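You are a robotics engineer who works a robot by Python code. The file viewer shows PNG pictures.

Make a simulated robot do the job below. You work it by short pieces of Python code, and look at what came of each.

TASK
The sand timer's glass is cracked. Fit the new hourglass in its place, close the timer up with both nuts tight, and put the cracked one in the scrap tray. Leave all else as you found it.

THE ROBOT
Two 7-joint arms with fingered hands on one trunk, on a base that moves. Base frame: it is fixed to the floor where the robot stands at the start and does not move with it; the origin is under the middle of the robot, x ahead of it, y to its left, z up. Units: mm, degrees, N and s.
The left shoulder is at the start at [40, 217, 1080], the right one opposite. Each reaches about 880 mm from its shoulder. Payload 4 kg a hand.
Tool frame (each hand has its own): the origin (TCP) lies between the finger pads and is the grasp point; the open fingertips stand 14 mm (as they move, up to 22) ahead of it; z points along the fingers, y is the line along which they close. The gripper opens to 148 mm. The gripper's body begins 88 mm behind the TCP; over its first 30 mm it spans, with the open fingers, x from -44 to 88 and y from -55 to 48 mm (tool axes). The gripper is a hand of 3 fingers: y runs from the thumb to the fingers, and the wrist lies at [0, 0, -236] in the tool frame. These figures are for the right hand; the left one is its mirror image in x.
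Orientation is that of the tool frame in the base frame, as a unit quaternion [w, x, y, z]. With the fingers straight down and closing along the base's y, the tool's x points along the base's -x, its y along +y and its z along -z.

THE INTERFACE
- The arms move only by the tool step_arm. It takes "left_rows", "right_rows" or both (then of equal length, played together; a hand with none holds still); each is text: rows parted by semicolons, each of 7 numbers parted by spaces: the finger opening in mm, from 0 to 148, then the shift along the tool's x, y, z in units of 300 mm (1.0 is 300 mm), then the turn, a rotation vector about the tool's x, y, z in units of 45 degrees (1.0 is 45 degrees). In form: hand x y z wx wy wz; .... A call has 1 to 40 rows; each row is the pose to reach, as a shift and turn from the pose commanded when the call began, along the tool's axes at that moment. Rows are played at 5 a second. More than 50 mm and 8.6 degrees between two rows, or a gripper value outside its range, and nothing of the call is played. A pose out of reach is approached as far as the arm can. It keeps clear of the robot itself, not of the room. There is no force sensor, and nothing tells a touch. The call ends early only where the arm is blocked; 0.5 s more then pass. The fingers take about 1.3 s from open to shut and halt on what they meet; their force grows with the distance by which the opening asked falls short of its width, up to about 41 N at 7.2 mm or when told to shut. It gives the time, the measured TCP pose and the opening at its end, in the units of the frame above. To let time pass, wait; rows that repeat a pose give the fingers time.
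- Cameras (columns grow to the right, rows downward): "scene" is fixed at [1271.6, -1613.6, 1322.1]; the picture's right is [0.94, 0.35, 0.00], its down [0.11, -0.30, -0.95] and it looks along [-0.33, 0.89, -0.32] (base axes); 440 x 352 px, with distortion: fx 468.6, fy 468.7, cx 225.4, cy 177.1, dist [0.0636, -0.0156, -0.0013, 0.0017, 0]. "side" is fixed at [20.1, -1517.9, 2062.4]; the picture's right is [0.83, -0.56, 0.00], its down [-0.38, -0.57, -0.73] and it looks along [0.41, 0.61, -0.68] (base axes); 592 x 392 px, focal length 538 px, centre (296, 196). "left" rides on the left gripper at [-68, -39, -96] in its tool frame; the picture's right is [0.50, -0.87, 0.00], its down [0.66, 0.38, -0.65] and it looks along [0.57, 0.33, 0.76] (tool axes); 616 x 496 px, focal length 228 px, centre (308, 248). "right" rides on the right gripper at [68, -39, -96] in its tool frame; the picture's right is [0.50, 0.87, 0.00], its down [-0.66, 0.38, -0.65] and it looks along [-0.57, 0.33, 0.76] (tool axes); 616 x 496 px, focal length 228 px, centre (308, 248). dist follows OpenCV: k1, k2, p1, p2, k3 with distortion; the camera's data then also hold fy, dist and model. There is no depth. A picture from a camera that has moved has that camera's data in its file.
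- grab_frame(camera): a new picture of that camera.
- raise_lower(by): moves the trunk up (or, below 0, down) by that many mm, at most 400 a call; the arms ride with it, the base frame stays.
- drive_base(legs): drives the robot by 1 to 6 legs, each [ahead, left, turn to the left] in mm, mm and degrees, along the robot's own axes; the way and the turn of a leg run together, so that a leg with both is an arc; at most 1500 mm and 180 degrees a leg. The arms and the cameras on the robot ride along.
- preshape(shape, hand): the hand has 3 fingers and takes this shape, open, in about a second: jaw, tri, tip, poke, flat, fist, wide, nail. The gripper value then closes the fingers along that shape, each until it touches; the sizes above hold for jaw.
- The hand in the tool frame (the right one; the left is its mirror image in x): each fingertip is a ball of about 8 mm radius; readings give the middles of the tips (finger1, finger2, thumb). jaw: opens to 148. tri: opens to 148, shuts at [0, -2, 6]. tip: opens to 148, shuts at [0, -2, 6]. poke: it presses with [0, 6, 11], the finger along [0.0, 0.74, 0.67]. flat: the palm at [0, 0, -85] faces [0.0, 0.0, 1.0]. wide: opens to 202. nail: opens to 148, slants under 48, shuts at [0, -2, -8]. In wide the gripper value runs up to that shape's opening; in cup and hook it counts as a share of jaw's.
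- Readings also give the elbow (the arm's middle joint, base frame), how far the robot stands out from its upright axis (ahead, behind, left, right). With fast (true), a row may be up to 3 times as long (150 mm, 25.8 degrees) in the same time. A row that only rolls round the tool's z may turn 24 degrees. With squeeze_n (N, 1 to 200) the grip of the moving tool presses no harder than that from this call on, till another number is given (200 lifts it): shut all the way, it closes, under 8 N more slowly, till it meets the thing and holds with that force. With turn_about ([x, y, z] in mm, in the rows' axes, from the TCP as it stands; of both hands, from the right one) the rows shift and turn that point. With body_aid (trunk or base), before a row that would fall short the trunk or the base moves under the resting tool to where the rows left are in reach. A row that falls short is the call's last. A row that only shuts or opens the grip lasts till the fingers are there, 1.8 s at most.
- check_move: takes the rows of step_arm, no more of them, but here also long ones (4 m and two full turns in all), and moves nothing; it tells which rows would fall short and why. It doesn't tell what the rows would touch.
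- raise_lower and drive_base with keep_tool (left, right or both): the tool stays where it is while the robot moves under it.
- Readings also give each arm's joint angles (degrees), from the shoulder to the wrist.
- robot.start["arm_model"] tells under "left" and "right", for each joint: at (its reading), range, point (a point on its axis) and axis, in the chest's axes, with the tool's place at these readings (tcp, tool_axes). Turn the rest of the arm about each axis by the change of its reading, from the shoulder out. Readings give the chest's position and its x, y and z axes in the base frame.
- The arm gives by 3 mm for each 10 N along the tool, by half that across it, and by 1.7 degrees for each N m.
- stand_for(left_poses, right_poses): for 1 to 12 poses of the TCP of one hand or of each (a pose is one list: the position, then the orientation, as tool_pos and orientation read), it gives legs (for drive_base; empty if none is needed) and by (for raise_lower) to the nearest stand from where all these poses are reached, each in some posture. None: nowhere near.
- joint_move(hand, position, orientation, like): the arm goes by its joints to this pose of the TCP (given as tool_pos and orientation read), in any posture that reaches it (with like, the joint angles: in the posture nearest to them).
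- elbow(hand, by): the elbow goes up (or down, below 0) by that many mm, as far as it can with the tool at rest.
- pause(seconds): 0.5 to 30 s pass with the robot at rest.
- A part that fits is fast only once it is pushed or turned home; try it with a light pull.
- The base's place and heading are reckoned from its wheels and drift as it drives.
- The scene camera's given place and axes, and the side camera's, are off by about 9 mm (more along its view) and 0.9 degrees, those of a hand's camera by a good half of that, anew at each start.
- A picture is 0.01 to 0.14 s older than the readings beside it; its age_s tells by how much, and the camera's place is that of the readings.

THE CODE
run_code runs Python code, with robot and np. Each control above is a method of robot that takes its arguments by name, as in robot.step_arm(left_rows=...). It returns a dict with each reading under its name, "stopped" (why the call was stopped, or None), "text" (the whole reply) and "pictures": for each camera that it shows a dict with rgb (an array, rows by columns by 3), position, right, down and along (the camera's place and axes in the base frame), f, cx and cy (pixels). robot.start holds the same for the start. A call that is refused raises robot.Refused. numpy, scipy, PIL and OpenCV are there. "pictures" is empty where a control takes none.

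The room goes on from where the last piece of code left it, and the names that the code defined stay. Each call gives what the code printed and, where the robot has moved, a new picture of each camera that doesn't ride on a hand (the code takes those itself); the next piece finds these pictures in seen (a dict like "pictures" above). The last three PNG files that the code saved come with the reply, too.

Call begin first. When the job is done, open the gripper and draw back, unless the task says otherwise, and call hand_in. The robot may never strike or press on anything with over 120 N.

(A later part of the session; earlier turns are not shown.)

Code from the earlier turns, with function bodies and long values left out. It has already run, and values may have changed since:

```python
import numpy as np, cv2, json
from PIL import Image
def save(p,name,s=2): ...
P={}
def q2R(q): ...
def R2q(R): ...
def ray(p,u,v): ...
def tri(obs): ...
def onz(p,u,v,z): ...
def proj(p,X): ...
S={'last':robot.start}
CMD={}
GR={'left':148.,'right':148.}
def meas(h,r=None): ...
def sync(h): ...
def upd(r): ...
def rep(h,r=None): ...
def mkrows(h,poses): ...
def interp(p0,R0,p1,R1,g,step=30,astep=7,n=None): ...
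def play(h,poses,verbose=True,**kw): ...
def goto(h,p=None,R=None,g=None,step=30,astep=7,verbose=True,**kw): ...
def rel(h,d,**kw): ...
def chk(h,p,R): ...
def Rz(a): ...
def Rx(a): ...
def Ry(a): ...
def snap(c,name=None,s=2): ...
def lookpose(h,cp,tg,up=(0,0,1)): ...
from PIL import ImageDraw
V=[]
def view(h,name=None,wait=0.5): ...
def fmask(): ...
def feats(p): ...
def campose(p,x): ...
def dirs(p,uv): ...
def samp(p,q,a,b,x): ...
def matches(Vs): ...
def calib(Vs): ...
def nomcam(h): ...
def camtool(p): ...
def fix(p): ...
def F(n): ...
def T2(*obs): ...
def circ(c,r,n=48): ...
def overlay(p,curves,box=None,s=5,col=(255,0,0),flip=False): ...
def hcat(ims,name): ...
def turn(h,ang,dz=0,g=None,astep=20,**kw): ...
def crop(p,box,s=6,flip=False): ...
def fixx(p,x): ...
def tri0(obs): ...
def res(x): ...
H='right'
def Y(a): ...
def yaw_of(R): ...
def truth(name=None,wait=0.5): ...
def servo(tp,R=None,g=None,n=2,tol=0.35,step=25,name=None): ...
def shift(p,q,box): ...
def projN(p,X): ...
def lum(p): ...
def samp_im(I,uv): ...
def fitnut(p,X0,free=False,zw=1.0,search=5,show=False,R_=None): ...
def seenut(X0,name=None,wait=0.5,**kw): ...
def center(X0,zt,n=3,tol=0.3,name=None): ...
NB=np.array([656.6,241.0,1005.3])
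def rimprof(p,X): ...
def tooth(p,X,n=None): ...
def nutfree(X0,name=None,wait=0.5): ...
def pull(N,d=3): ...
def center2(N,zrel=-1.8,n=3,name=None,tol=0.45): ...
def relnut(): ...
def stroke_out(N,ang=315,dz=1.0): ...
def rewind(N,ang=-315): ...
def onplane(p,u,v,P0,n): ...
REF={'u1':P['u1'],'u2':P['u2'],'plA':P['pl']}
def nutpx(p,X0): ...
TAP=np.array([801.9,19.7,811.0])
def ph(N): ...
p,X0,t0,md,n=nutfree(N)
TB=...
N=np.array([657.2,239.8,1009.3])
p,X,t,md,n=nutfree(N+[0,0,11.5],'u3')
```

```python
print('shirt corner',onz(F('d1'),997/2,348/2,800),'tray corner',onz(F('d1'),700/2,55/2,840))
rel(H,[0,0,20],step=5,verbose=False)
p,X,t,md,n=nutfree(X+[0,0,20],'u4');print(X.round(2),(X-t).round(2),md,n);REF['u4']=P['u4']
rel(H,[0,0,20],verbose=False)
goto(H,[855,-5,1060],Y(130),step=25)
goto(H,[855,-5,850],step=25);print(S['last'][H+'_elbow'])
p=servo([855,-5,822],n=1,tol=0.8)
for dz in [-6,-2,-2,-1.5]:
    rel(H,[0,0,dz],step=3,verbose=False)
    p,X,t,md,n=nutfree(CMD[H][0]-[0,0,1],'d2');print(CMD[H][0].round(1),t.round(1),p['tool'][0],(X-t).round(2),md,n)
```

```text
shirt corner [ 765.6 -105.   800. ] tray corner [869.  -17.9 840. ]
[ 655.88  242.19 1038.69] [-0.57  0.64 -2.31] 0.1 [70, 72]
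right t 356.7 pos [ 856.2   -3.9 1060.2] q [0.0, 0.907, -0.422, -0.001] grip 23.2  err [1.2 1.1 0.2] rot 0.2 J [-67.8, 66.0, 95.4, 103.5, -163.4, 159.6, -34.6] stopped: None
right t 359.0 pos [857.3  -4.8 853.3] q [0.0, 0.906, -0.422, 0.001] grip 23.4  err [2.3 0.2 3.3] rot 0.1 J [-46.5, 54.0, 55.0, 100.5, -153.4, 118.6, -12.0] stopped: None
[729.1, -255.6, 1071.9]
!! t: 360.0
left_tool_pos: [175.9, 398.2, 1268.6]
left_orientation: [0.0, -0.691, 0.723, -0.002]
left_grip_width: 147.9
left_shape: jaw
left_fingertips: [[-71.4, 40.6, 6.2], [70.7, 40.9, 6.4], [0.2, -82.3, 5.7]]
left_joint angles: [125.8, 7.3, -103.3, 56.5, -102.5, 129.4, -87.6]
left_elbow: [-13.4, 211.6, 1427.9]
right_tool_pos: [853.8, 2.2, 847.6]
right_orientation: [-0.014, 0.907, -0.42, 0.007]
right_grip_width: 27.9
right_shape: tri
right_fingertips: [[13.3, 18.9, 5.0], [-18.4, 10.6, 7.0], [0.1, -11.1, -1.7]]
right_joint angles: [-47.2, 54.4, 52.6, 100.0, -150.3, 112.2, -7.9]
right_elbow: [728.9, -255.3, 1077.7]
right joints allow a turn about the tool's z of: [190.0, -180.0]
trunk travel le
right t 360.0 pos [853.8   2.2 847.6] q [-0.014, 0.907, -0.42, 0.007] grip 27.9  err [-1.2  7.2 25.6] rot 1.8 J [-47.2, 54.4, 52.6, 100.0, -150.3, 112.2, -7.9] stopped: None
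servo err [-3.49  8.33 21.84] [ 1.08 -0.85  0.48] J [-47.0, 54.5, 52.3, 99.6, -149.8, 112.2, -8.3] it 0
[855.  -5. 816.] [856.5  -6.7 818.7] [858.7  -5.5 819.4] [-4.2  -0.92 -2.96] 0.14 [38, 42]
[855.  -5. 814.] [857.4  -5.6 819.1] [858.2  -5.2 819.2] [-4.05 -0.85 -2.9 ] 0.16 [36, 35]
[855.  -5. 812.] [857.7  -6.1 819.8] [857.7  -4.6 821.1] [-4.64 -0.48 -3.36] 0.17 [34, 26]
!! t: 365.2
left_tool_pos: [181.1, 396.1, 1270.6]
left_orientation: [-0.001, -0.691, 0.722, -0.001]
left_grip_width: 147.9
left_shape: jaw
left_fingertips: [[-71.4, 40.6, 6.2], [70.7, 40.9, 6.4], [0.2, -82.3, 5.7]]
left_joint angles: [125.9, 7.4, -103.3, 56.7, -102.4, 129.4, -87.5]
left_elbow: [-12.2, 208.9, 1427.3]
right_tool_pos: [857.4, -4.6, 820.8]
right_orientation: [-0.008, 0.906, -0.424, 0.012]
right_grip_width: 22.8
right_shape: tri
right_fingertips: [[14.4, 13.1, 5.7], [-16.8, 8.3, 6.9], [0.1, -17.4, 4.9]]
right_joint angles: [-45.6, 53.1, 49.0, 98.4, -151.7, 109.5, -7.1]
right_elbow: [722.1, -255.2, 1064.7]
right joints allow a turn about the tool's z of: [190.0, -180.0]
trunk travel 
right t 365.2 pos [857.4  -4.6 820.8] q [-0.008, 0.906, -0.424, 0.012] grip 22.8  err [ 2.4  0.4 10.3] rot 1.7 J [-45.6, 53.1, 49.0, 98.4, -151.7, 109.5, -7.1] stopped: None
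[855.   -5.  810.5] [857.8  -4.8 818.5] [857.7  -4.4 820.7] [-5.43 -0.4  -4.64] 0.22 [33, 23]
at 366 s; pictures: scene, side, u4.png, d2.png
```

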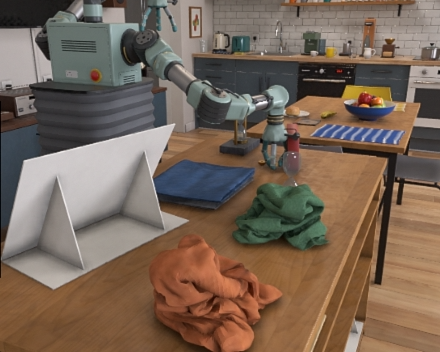

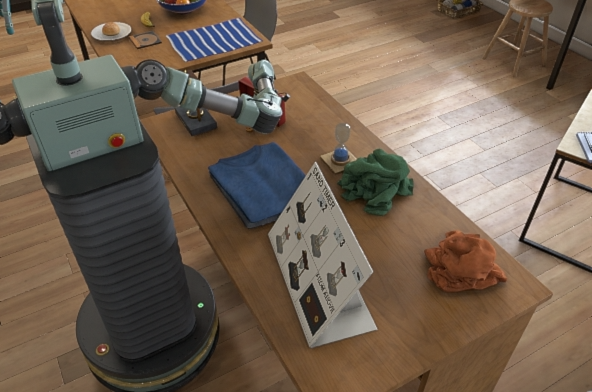

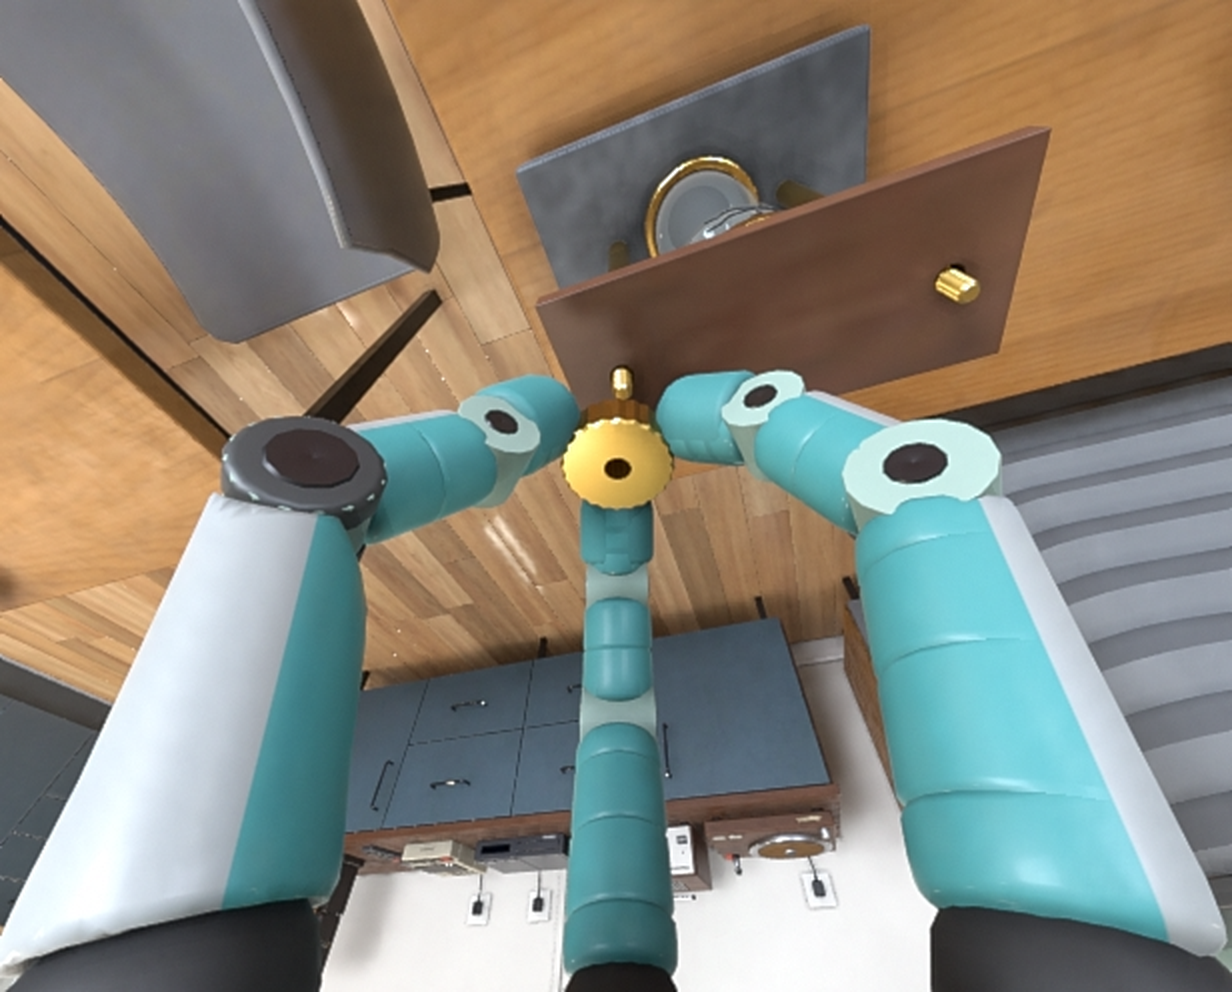

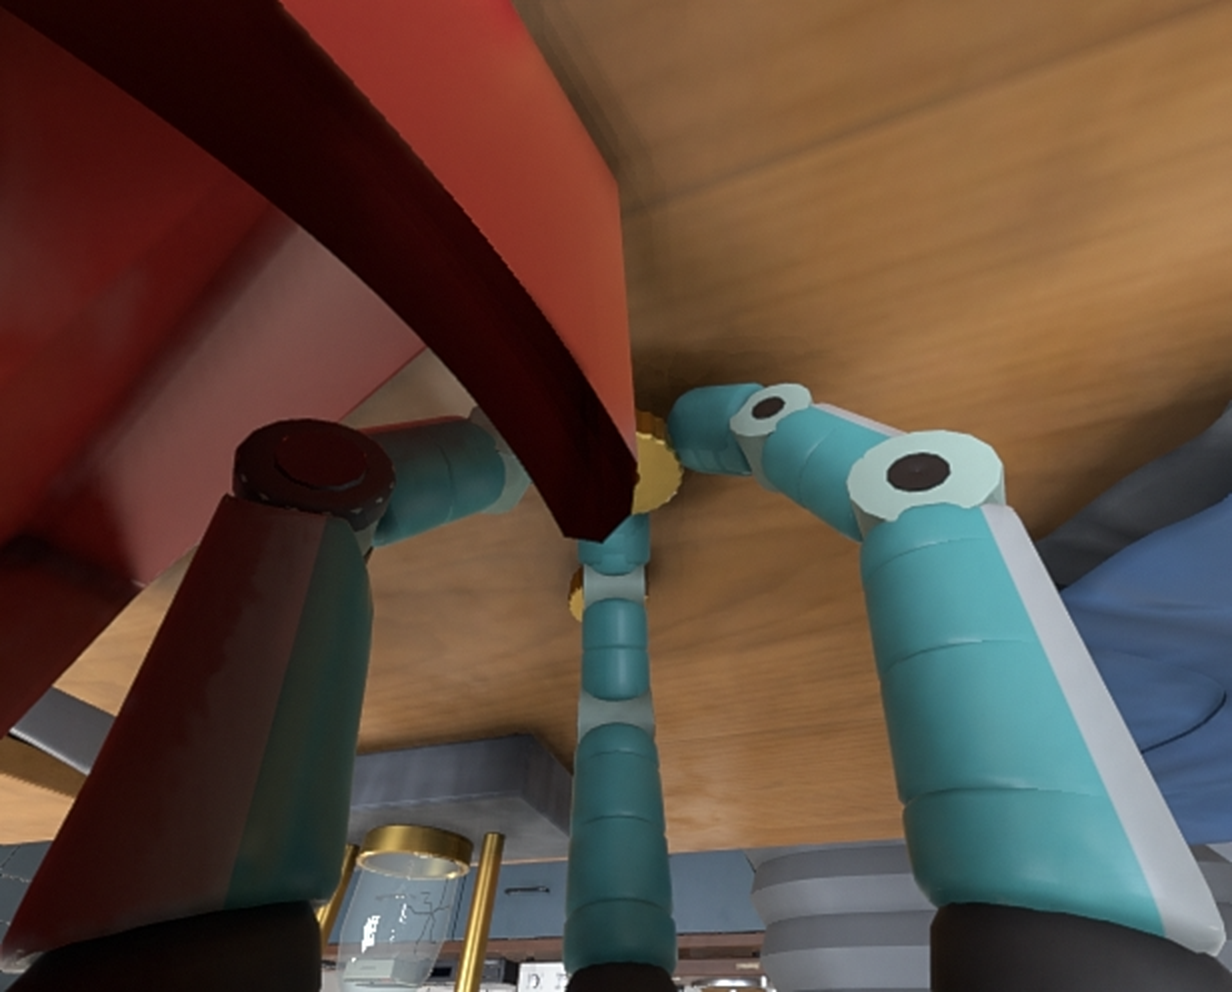

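```python
a=crop(snap('scene'),(240,100,350,200),6);b=crop(snap('side'),(215,55,315,155),6)
hcat([a,b],'z.png')
for i,p in enumerate(V[-5:]): print(i,camtool(p)[0].round(1),p['tips'].tolist())
save(V[-5],'e1.png');
print(S['last']['text'])
print('tray before', onz(F('b0'),622/2,152/2,835),onz(F('b0'),453/2,205/2,835),onz(F('b0'),665/2,422/2,835),onz(F('b0'),545/2,445/2,835))
print(T2(('b0',620,153),('a1',622,393),('t3',50,98),('t5',397,515)),T2(('b0',665,422),('t3',375,428),('t5',633,523),('t1',205,120)))
```

```text
0 [851.5   3.3 843.8] [[13.1, 19.8, 5.0], [-18.9, 11.4, 7.0], [0.4, -8.9, -2.3]]
1 [856.5  -6.7 818.7] [[16.2, 13.1, 6.0], [-16.2, 7.7, 5.7], [0.1, -17.4, 4.9]]
2 [857.4  -5.6 819.1] [[16.2, 13.1, 6.0], [-16.2, 7.7, 5.7], [0.1, -17.4, 4.9]]
3 [857.7  -6.1 819.8] [[15.4, 13.4, 5.5], [-16.8, 8.3, 6.9], [0.1, -17.4, 4.9]]
4 [857.8  -4.8 818.5] [[14.4, 13.1, 5.7], [-16.8, 8.3, 6.9], [0.1, -17.4, 4.9]]
t: 365.7
left_tool_pos: [181.6, 396.3, 1270.4]
left_orientation: [-0.001, -0.691, 0.722, 0.0]
left_grip_width: 147.9
left_shape: jaw
left_fingertips: [[-71.4, 40.6, 6.2], [70.7, 40.9, 6.4], [0.2, -82.3, 5.7]]
left_joint angles: [125.9, 7.3, -103.3, 56.6, -102.4, 129.4, -87.6]
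left_elbow: [-13.3, 207.4, 1428.4]
right_tool_pos: [857.7, -4.4, 820.7]
right_orientation: [-0.009, 0.905, -0.424, 0.013]
right_grip_width: 22.8
right_shape: tri
right_fingertips: [[14.4, 13.1, 5.7], [-16.8, 8.3, 6.9], [0.1, -17.4, 4.9]]
right_joint angles: [-45.5, 53.1, 49.0, 98.5, -151.8, 109.5, -7.0]
right_elbow: [722.1, -255.2, 1064.7]
trunk travel left (down, up): [-391.0, 115.0]
robot x, y, heading: [204.5, -141.7, 87.4]
stands out: [631.0, 276.0, 310.0, 748.0]
chest position: [205.3, -139.7, 1217.4]
chest axes: [[0.0459, 0.9989, -0.0016], [-0.9989, 0.0459, 0.0002], [0.0002, 0.0016, 1.0]]
tray before [867.9 -25.5 835. ] [993.1 -27.3 835. ] [880.1 190.5 835. ] [1003.5  185.8  835. ]
(array([871.1, -22.1, 838.8]), [3.9, 2.0, 1.0, 4.6]) (array([881.1, 192.2, 838.7]), [3.6, 1.0, 2.4, 1.7])
at 366 s; pictures: z.png, e1.png
```

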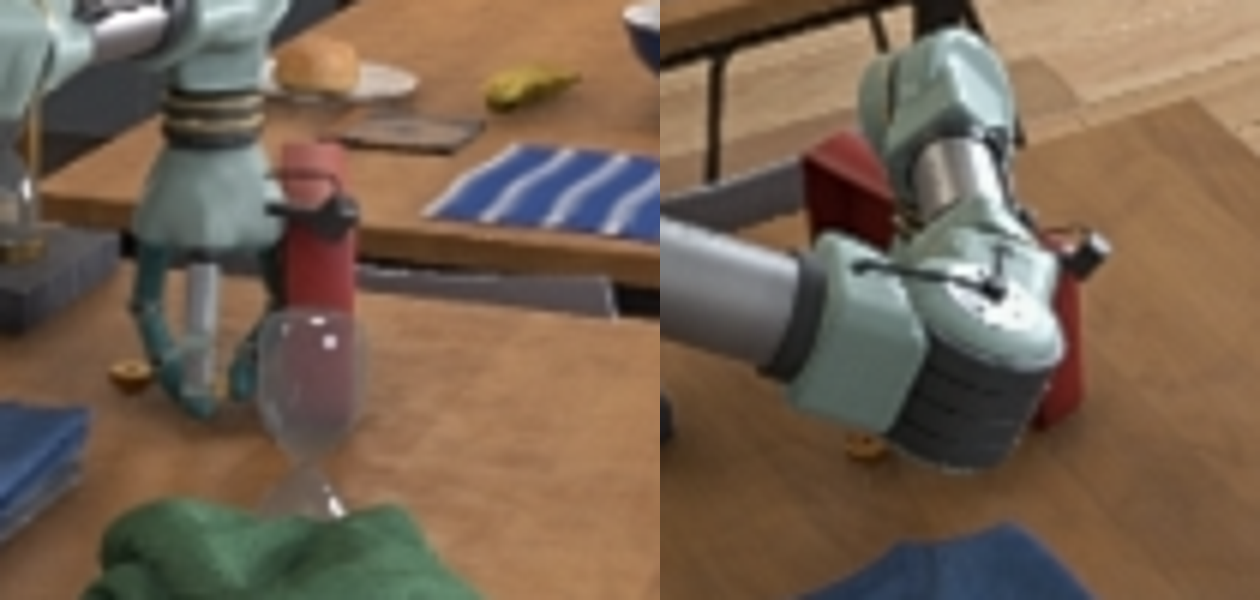

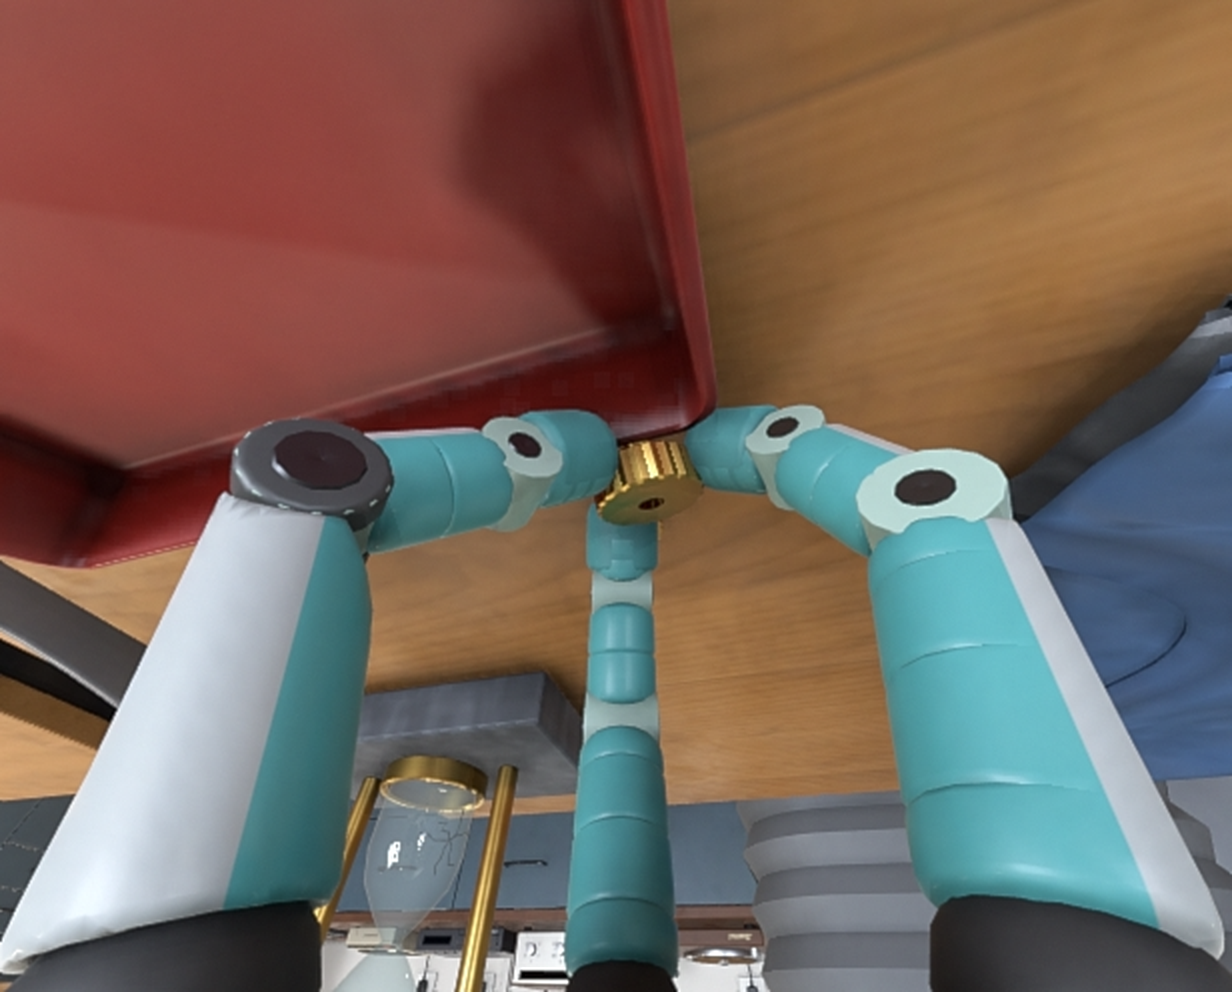

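```python
class Short(Exception): pass
def play(h,poses,verbose=True,lim=6.5,**kw):
    for i in range(0,len(poses),40):
        ch=poses[i:i+40]
        r=upd(robot.step_arm(**{h+'_rows':mkrows(h,ch)},**kw))
        CMD[h]=(np.array(ch[-1][1],float),ch[-1][2]);GR[h]=ch[-1][0]
        p,R=meas(h)
        if r['stopped'] or np.linalg.norm(p-CMD[h][0])>lim:
            rep(h); print([l for l in r['text'].split('\n') if ':' not in l or 'short' in l])
            if r['stopped']: sync(h)
            raise Short('fell short')
    if verbose: rep(h)
    return r
ims=[]
for k in range(4):
    rel(H,[0,0,4],step=1.5,lim=12)
    p=view(H,'e2');ims.append(crop(snap('scene'),(255,110,325,190),5))
hcat(ims,'z.png')
```

```text
right t 366.4 pos [857.6  -4.6 819.3] q [-0.006, 0.905, -0.424, 0.01] grip 23.1  err [2.6 0.4 4.8] rot 1.4 J [-45.8, 53.1, 49.2, 98.5, -151.4, 109.8, -7.2] stopped: None
right t 367.9 pos [856.5  -5.2 821.3] q [0.001, 0.907, -0.422, 0.0] grip 23.4  err [ 1.5 -0.2  2.8] rot 0.2 J [-46.2, 53.6, 49.5, 98.2, -150.4, 110.5, -7.9] stopped: None
right t 369.3 pos [856.2  -6.5 824.1] q [0.002, 0.907, -0.422, 0.0] grip 23.4  err [ 1.2 -1.5  1.6] rot 0.2 J [-46.7, 53.8, 50.2, 98.6, -150.2, 111.0, -8.0] stopped: None
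right t 370.7 pos [856.7  -5.7 828.3] q [0.002, 0.907, -0.422, 0.0] grip 23.4  err [ 1.7 -0.7  1.8] rot 0.2 J [-47.2, 54.0, 50.9, 98.7, -149.9, 111.4, -8.1] stopped: None
at 371 s; pictures: scene, side, e2.png, z.png
```

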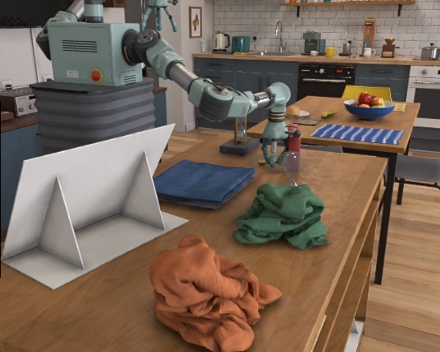

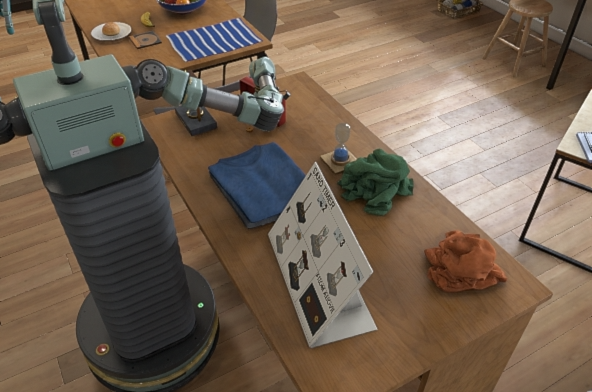

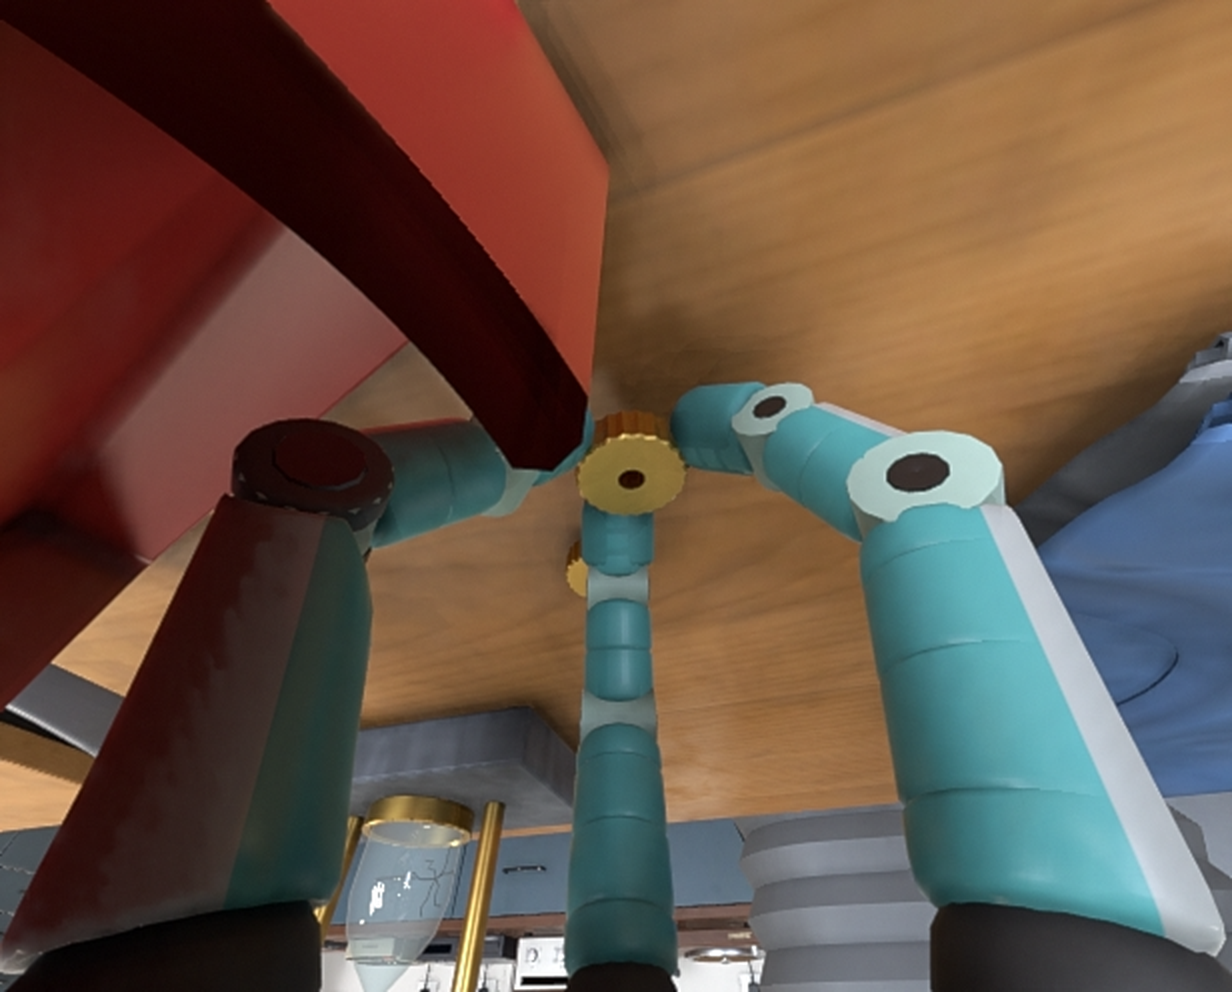

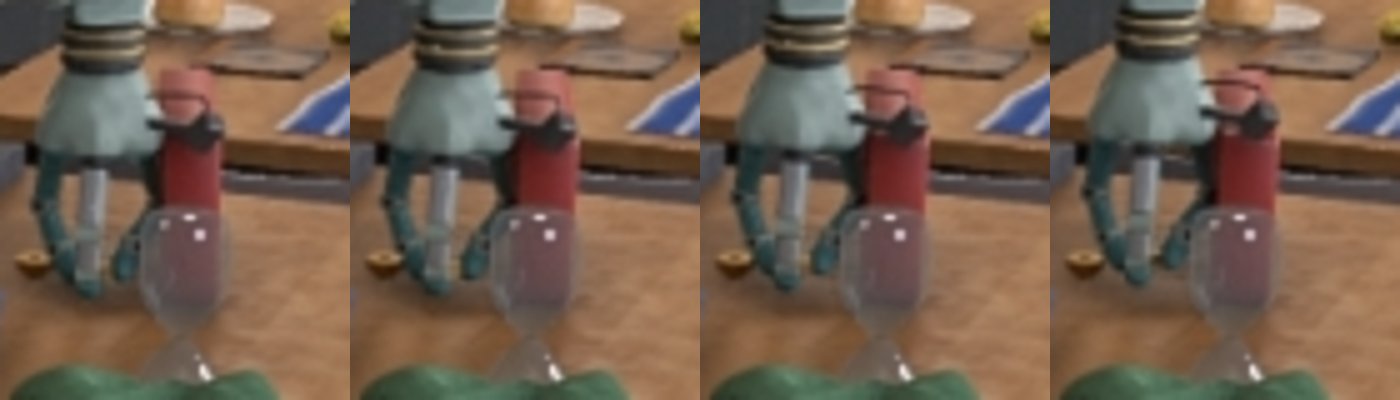

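```python
rel(H,[-22,-12,4],step=4)
ims=[crop(snap('scene'),(245,110,325,190),5)];view(H,'e2')
rel(H,[-25,-12,14],step=5)
ims.append(crop(snap('scene'),(245,110,325,190),5));view(H,'e3')
hcat(ims,'z.png')
```

```text
right t 372.9 pos [835.2 -17.9 833.2] q [0.002, 0.907, -0.422, 0.0] grip 23.4  err [ 2.2 -0.9  2.7] rot 0.2 J [-50.2, 51.4, 53.1, 104.9, -150.8, 112.8, -6.0] stopped: None
right t 375.2 pos [809.1 -29.9 846.3] q [0.002, 0.906, -0.423, 0.0] grip 23.2  err [ 1.1 -0.9  1.8] rot 0.2 J [-54.0, 49.1, 56.3, 112.2, -151.2, 115.4, -3.7] stopped: None
at 376 s; pictures: scene, side, e2.png, e3.png, z.png
```

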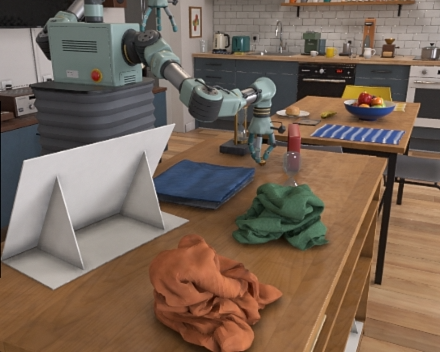

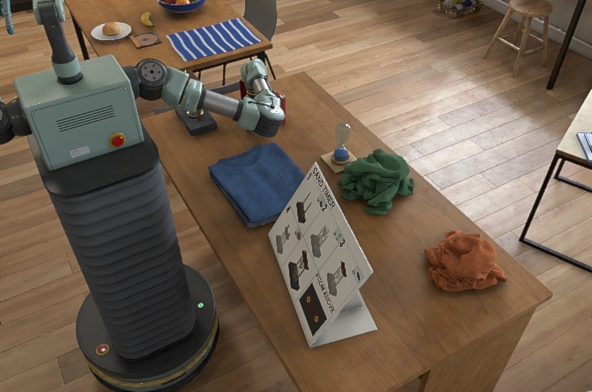

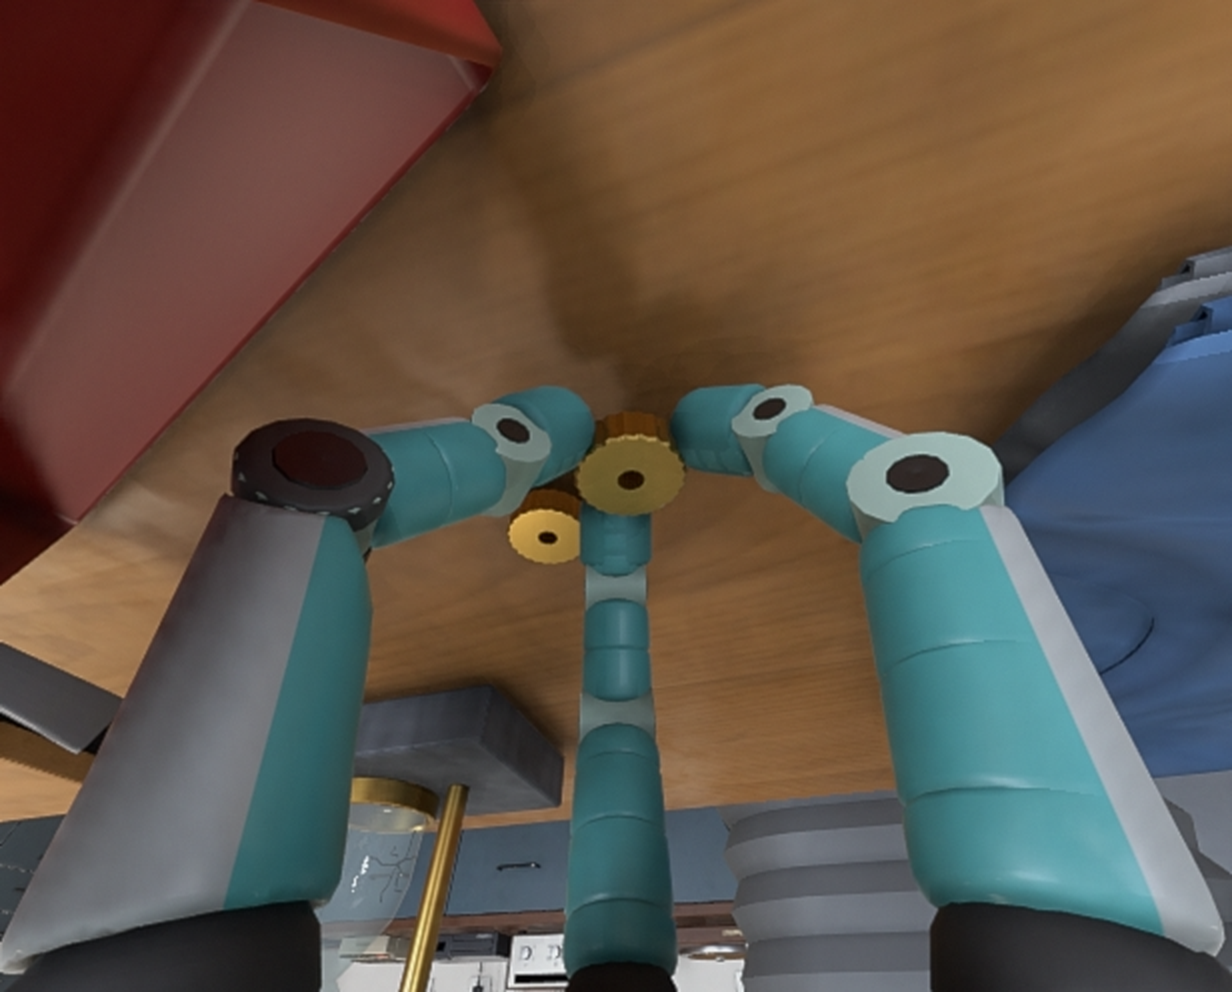

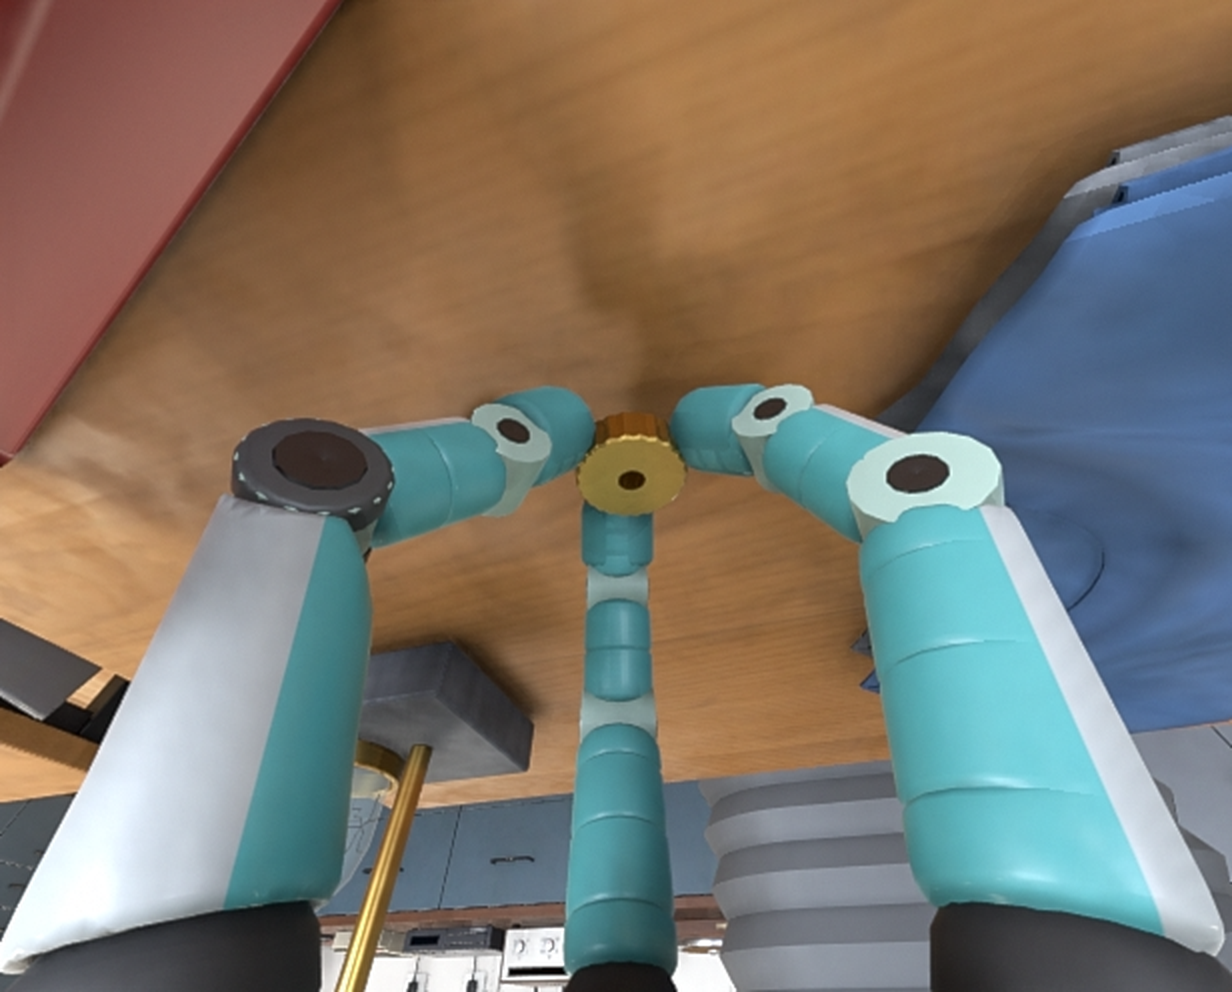

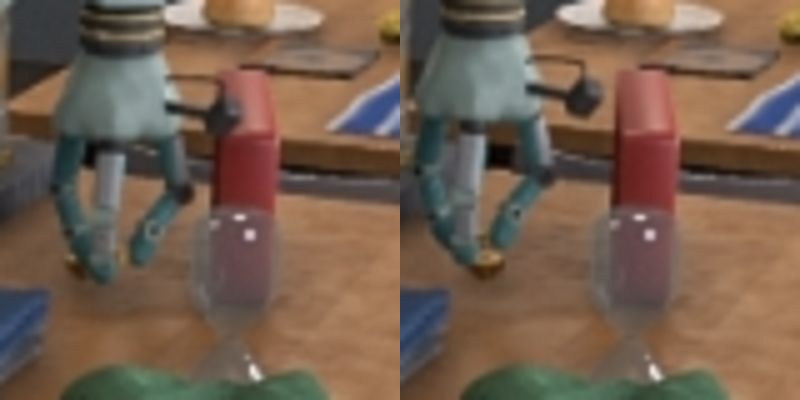

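```python
def ortho(p,z,xr=(430,1130),yr=(-400,350),s=1.0,grid=50,mask=False):
    xs=np.arange(xr[1],xr[0],-1/s);ys=np.arange(yr[1],yr[0],-1/s)
    Xg,Yg=np.meshgrid(xs,ys,indexing='ij');W=np.c_[Xg.ravel(),Yg.ravel(),np.full(Xg.size,z)]
    uv=projN(p,W);bad=((W-p['position'])@p['along'])<5;uv[bad]=-10
    o=cv2.remap(p['rgb'],(uv[:,0]-0.5).reshape(Xg.shape).astype(np.float32),(uv[:,1]-0.5).reshape(Xg.shape).astype(np.float32),cv2.INTER_CUBIC)
    im=Image.fromarray(o);d=ImageDraw.Draw(im)
    if grid:
        for x in range(int(np.ceil(xr[0]/grid))*grid,int(xr[1]),grid): d.line([0,(xr[1]-x)*s,8,(xr[1]-x)*s],fill='white');d.text((10,(xr[1]-x)*s-5),str(x),fill='white')
        for y in range(int(np.ceil(yr[0]/grid))*grid,int(yr[1]),grid): d.line([(yr[1]-y)*s,0,(yr[1]-y)*s,8],fill='white');d.text(((yr[1]-y)*s-8,10),str(y),fill='white')
        for x in range(int(np.ceil(xr[0]/grid))*grid,int(xr[1]),grid):
            for y in range(int(np.ceil(yr[0]/grid))*grid,int(yr[1]),grid): d.ellipse([(yr[1]-y)*s-1,(xr[1]-x)*s-1,(yr[1]-y)*s+1,(xr[1]-x)*s+1],fill='white')
    return im
hcat([ortho(F('sh_tri'),797),ortho(F('b0'),797)],'ov.png')
```

```text
at 376 s; pictures: ov.png
```

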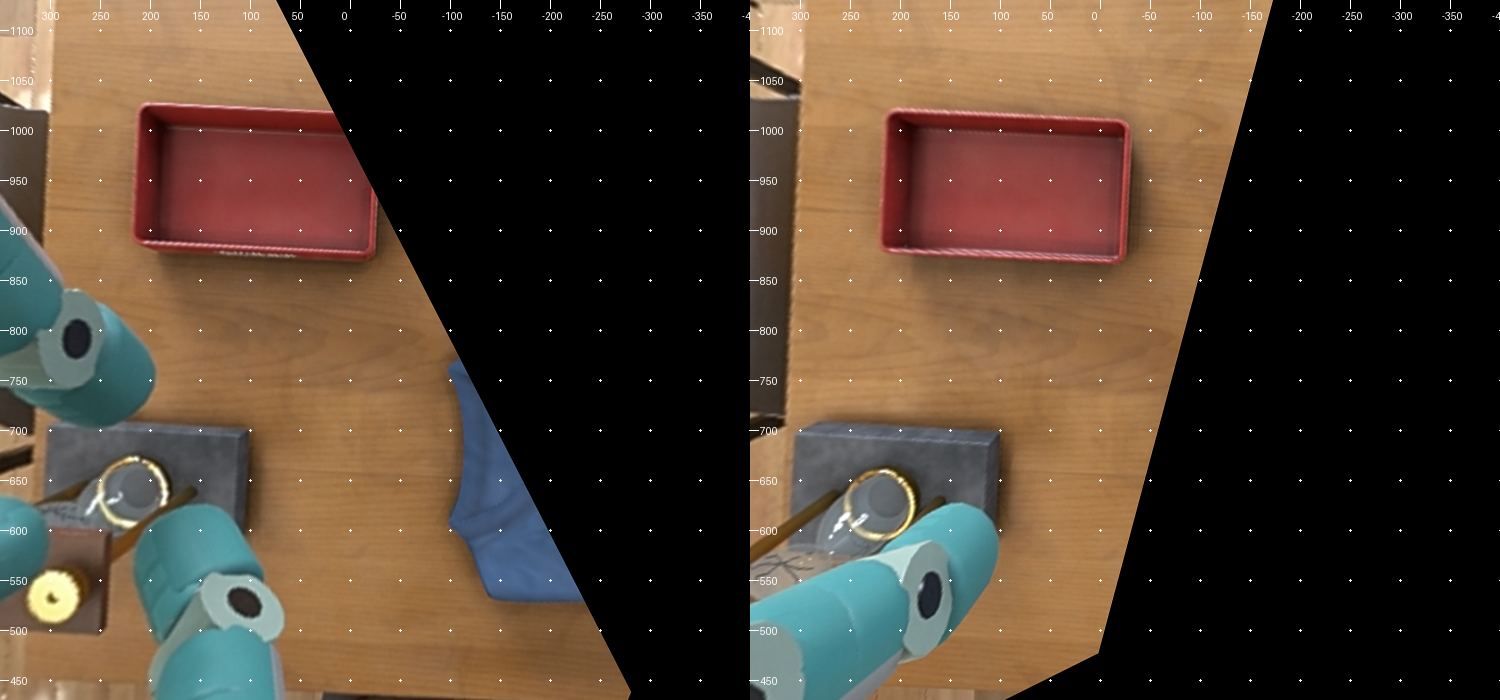

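```python
goto(H,[730,-20,850],step=15)
p=servo([730,-20,825],n=1,tol=0.8,step=8)
for dz in [-7,-2,-2,-1.5]:
    rel(H,[0,0,dz],step=3,verbose=False)
    p,X,t,md,n=nutfree(CMD[H][0]-[0,0,1],'d2');print(CMD[H][0].round(1),t.round(1),p['tool'][0],(X-t).round(2),md,n)
goto(H,g=30,verbose=False); goto(H,g=48,verbose=False)
rel(H,[0,0,30],step=10,verbose=False)
p=view(H,'d4')
```

```text
right t 377.5 pos [731.6 -20.7 853. ] q [0.002, 0.906, -0.423, 0.0] grip 23.2  err [ 1.6 -0.7  3. ] rot 0.2 J [-53.3, 46.9, 51.8, 128.3, -156.2, 120.7, 7.8] stopped: None
servo err [-0.77 -0.52 -1.33] [-0.11  0.02  0.12] J [-51.0, 45.4, 46.5, 125.7, -158.1, 116.7, 8.3] it 1
[730. -20. 818.] [729.5 -20.4 816.2] [730.5 -20.1 816.6] [-4.72 -1.69 -1.53] 0.16 [62, 72]
[730. -20. 816.] [729.2 -20.1 815.4] [729.4 -19.9 816. ] [-4.72 -1.73 -1.52] 0.15 [63, 72]
[730. -20. 814.] [729.  -19.8 815. ] [729.2 -19.6 815.6] [-4.26 -1.92 -1.09] 0.17 [68, 72]
[730.  -20.  812.5] [729.1 -19.8 814.4] [729.3 -19.7 815.5] [-4.31 -1.84 -1.06] 0.16 [66, 72]
at 389 s; pictures: scene, side, d2.png, d4.png
```

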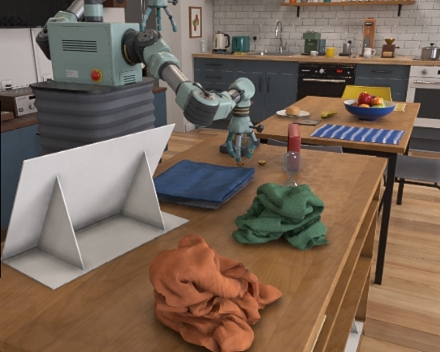

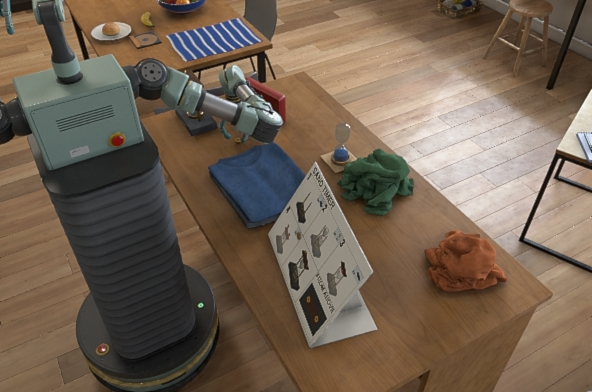

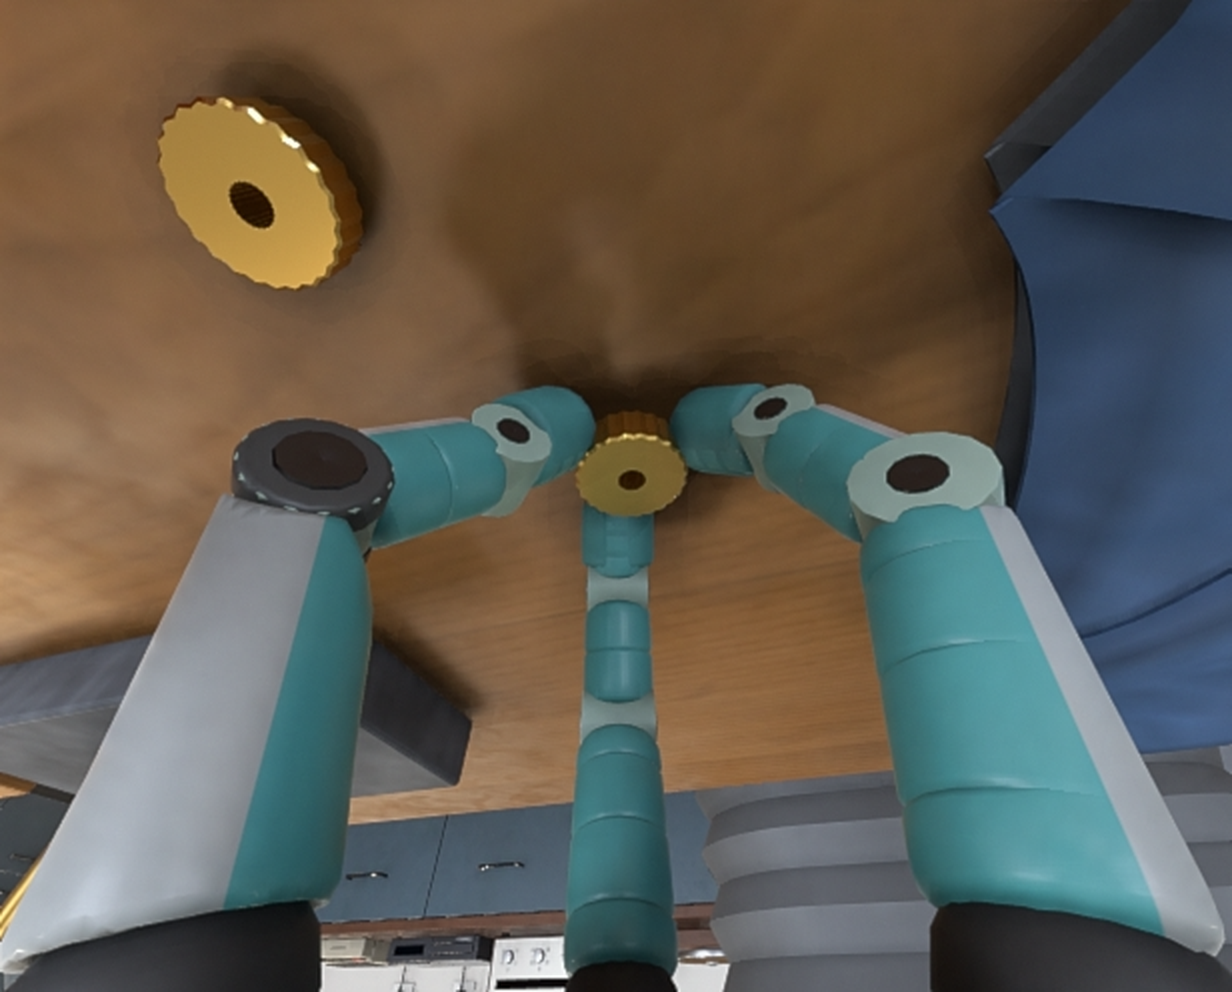

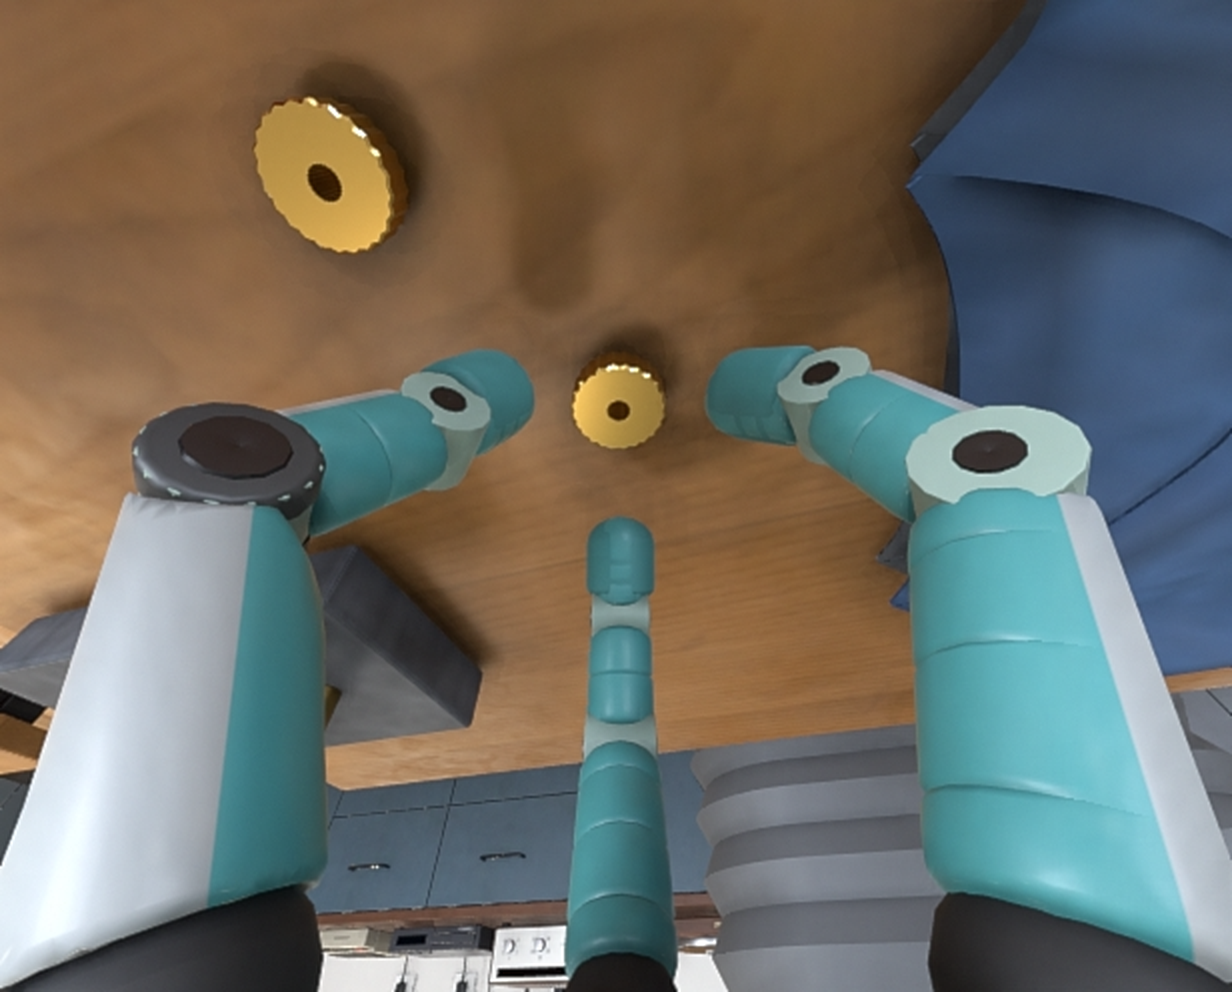

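```python
for X0 in [[729,-20,812],TAP]:
    for n in ['d4']:
        X=fitnut(P[n],X0)[0];print(fitnut(P[n],X,free=True,search=0))
TBP=fitnut(P['d4'],[729,-20,811.5])[0]
goto(H,[760,-20,1060],step=30)
r=upd(robot.elbow(hand=H,by=150));print(r[H+'_elbow'],r[H+'_joint angles'])
goto(H,[850,0,1060],Y(45),g=148);view(H,'y1')
goto(H,[820,80,1060],Y(-10));view(H,'y2')
goto(H,[900,60,1040],Y(130));view(H,'y3')
```

```text
(array([727.36712131, -19.89033006, 808.64013092]), array([13.75,  3.31]), 0.08, [72, 72])
(array([802.63003647,  22.06418604, 808.18115033]), array([13.75,  3.4 ]), 0.09, [72, 72])
right t 391.0 pos [ 759.5  -17.9 1058.8] q [0.001, 0.907, -0.422, 0.0] grip 46.7  err [-0.5  2.1 -1.2] rot 0.2 J [-67.7, 60.9, 96.6, 125.9, -154.8, 161.0, -16.5] stopped: None
[746.7, -267.7, 1166.6] [-67.8, 60.9, 96.5, 125.8, -154.9, 161.1, -16.6]
right t 394.6 pos [ 848.3    1.7 1057.9] q [0.0, -0.381, 0.924, -0.002] grip 146.8  err [-1.7  1.7 -2.1] rot 0.3 J [-65.3, 66.1, 93.0, 105.1, -165.0, 161.0, 51.1] stopped: None
right t 397.2 pos [ 819.1   81.9 1056.7] q [0.0, 0.086, 0.996, -0.004] grip 146.8  err [-0.9  1.9 -3.3] rot 0.5 J [-57.5, 76.4, 81.6, 105.1, -155.6, 152.9, 124.6] stopped: None
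right t 402.7 pos [ 900.1   62.  1038.7] q [0.001, 0.907, -0.421, 0.003] grip 146.8  err [ 0.1  2.  -1.3] rot 0.4 J [-62.2, 75.9, 83.1, 88.5, -153.2, 141.8, -24.6] stopped: None
at 403 s; pictures: scene, side, y1.png, y2.png, y3.png
```

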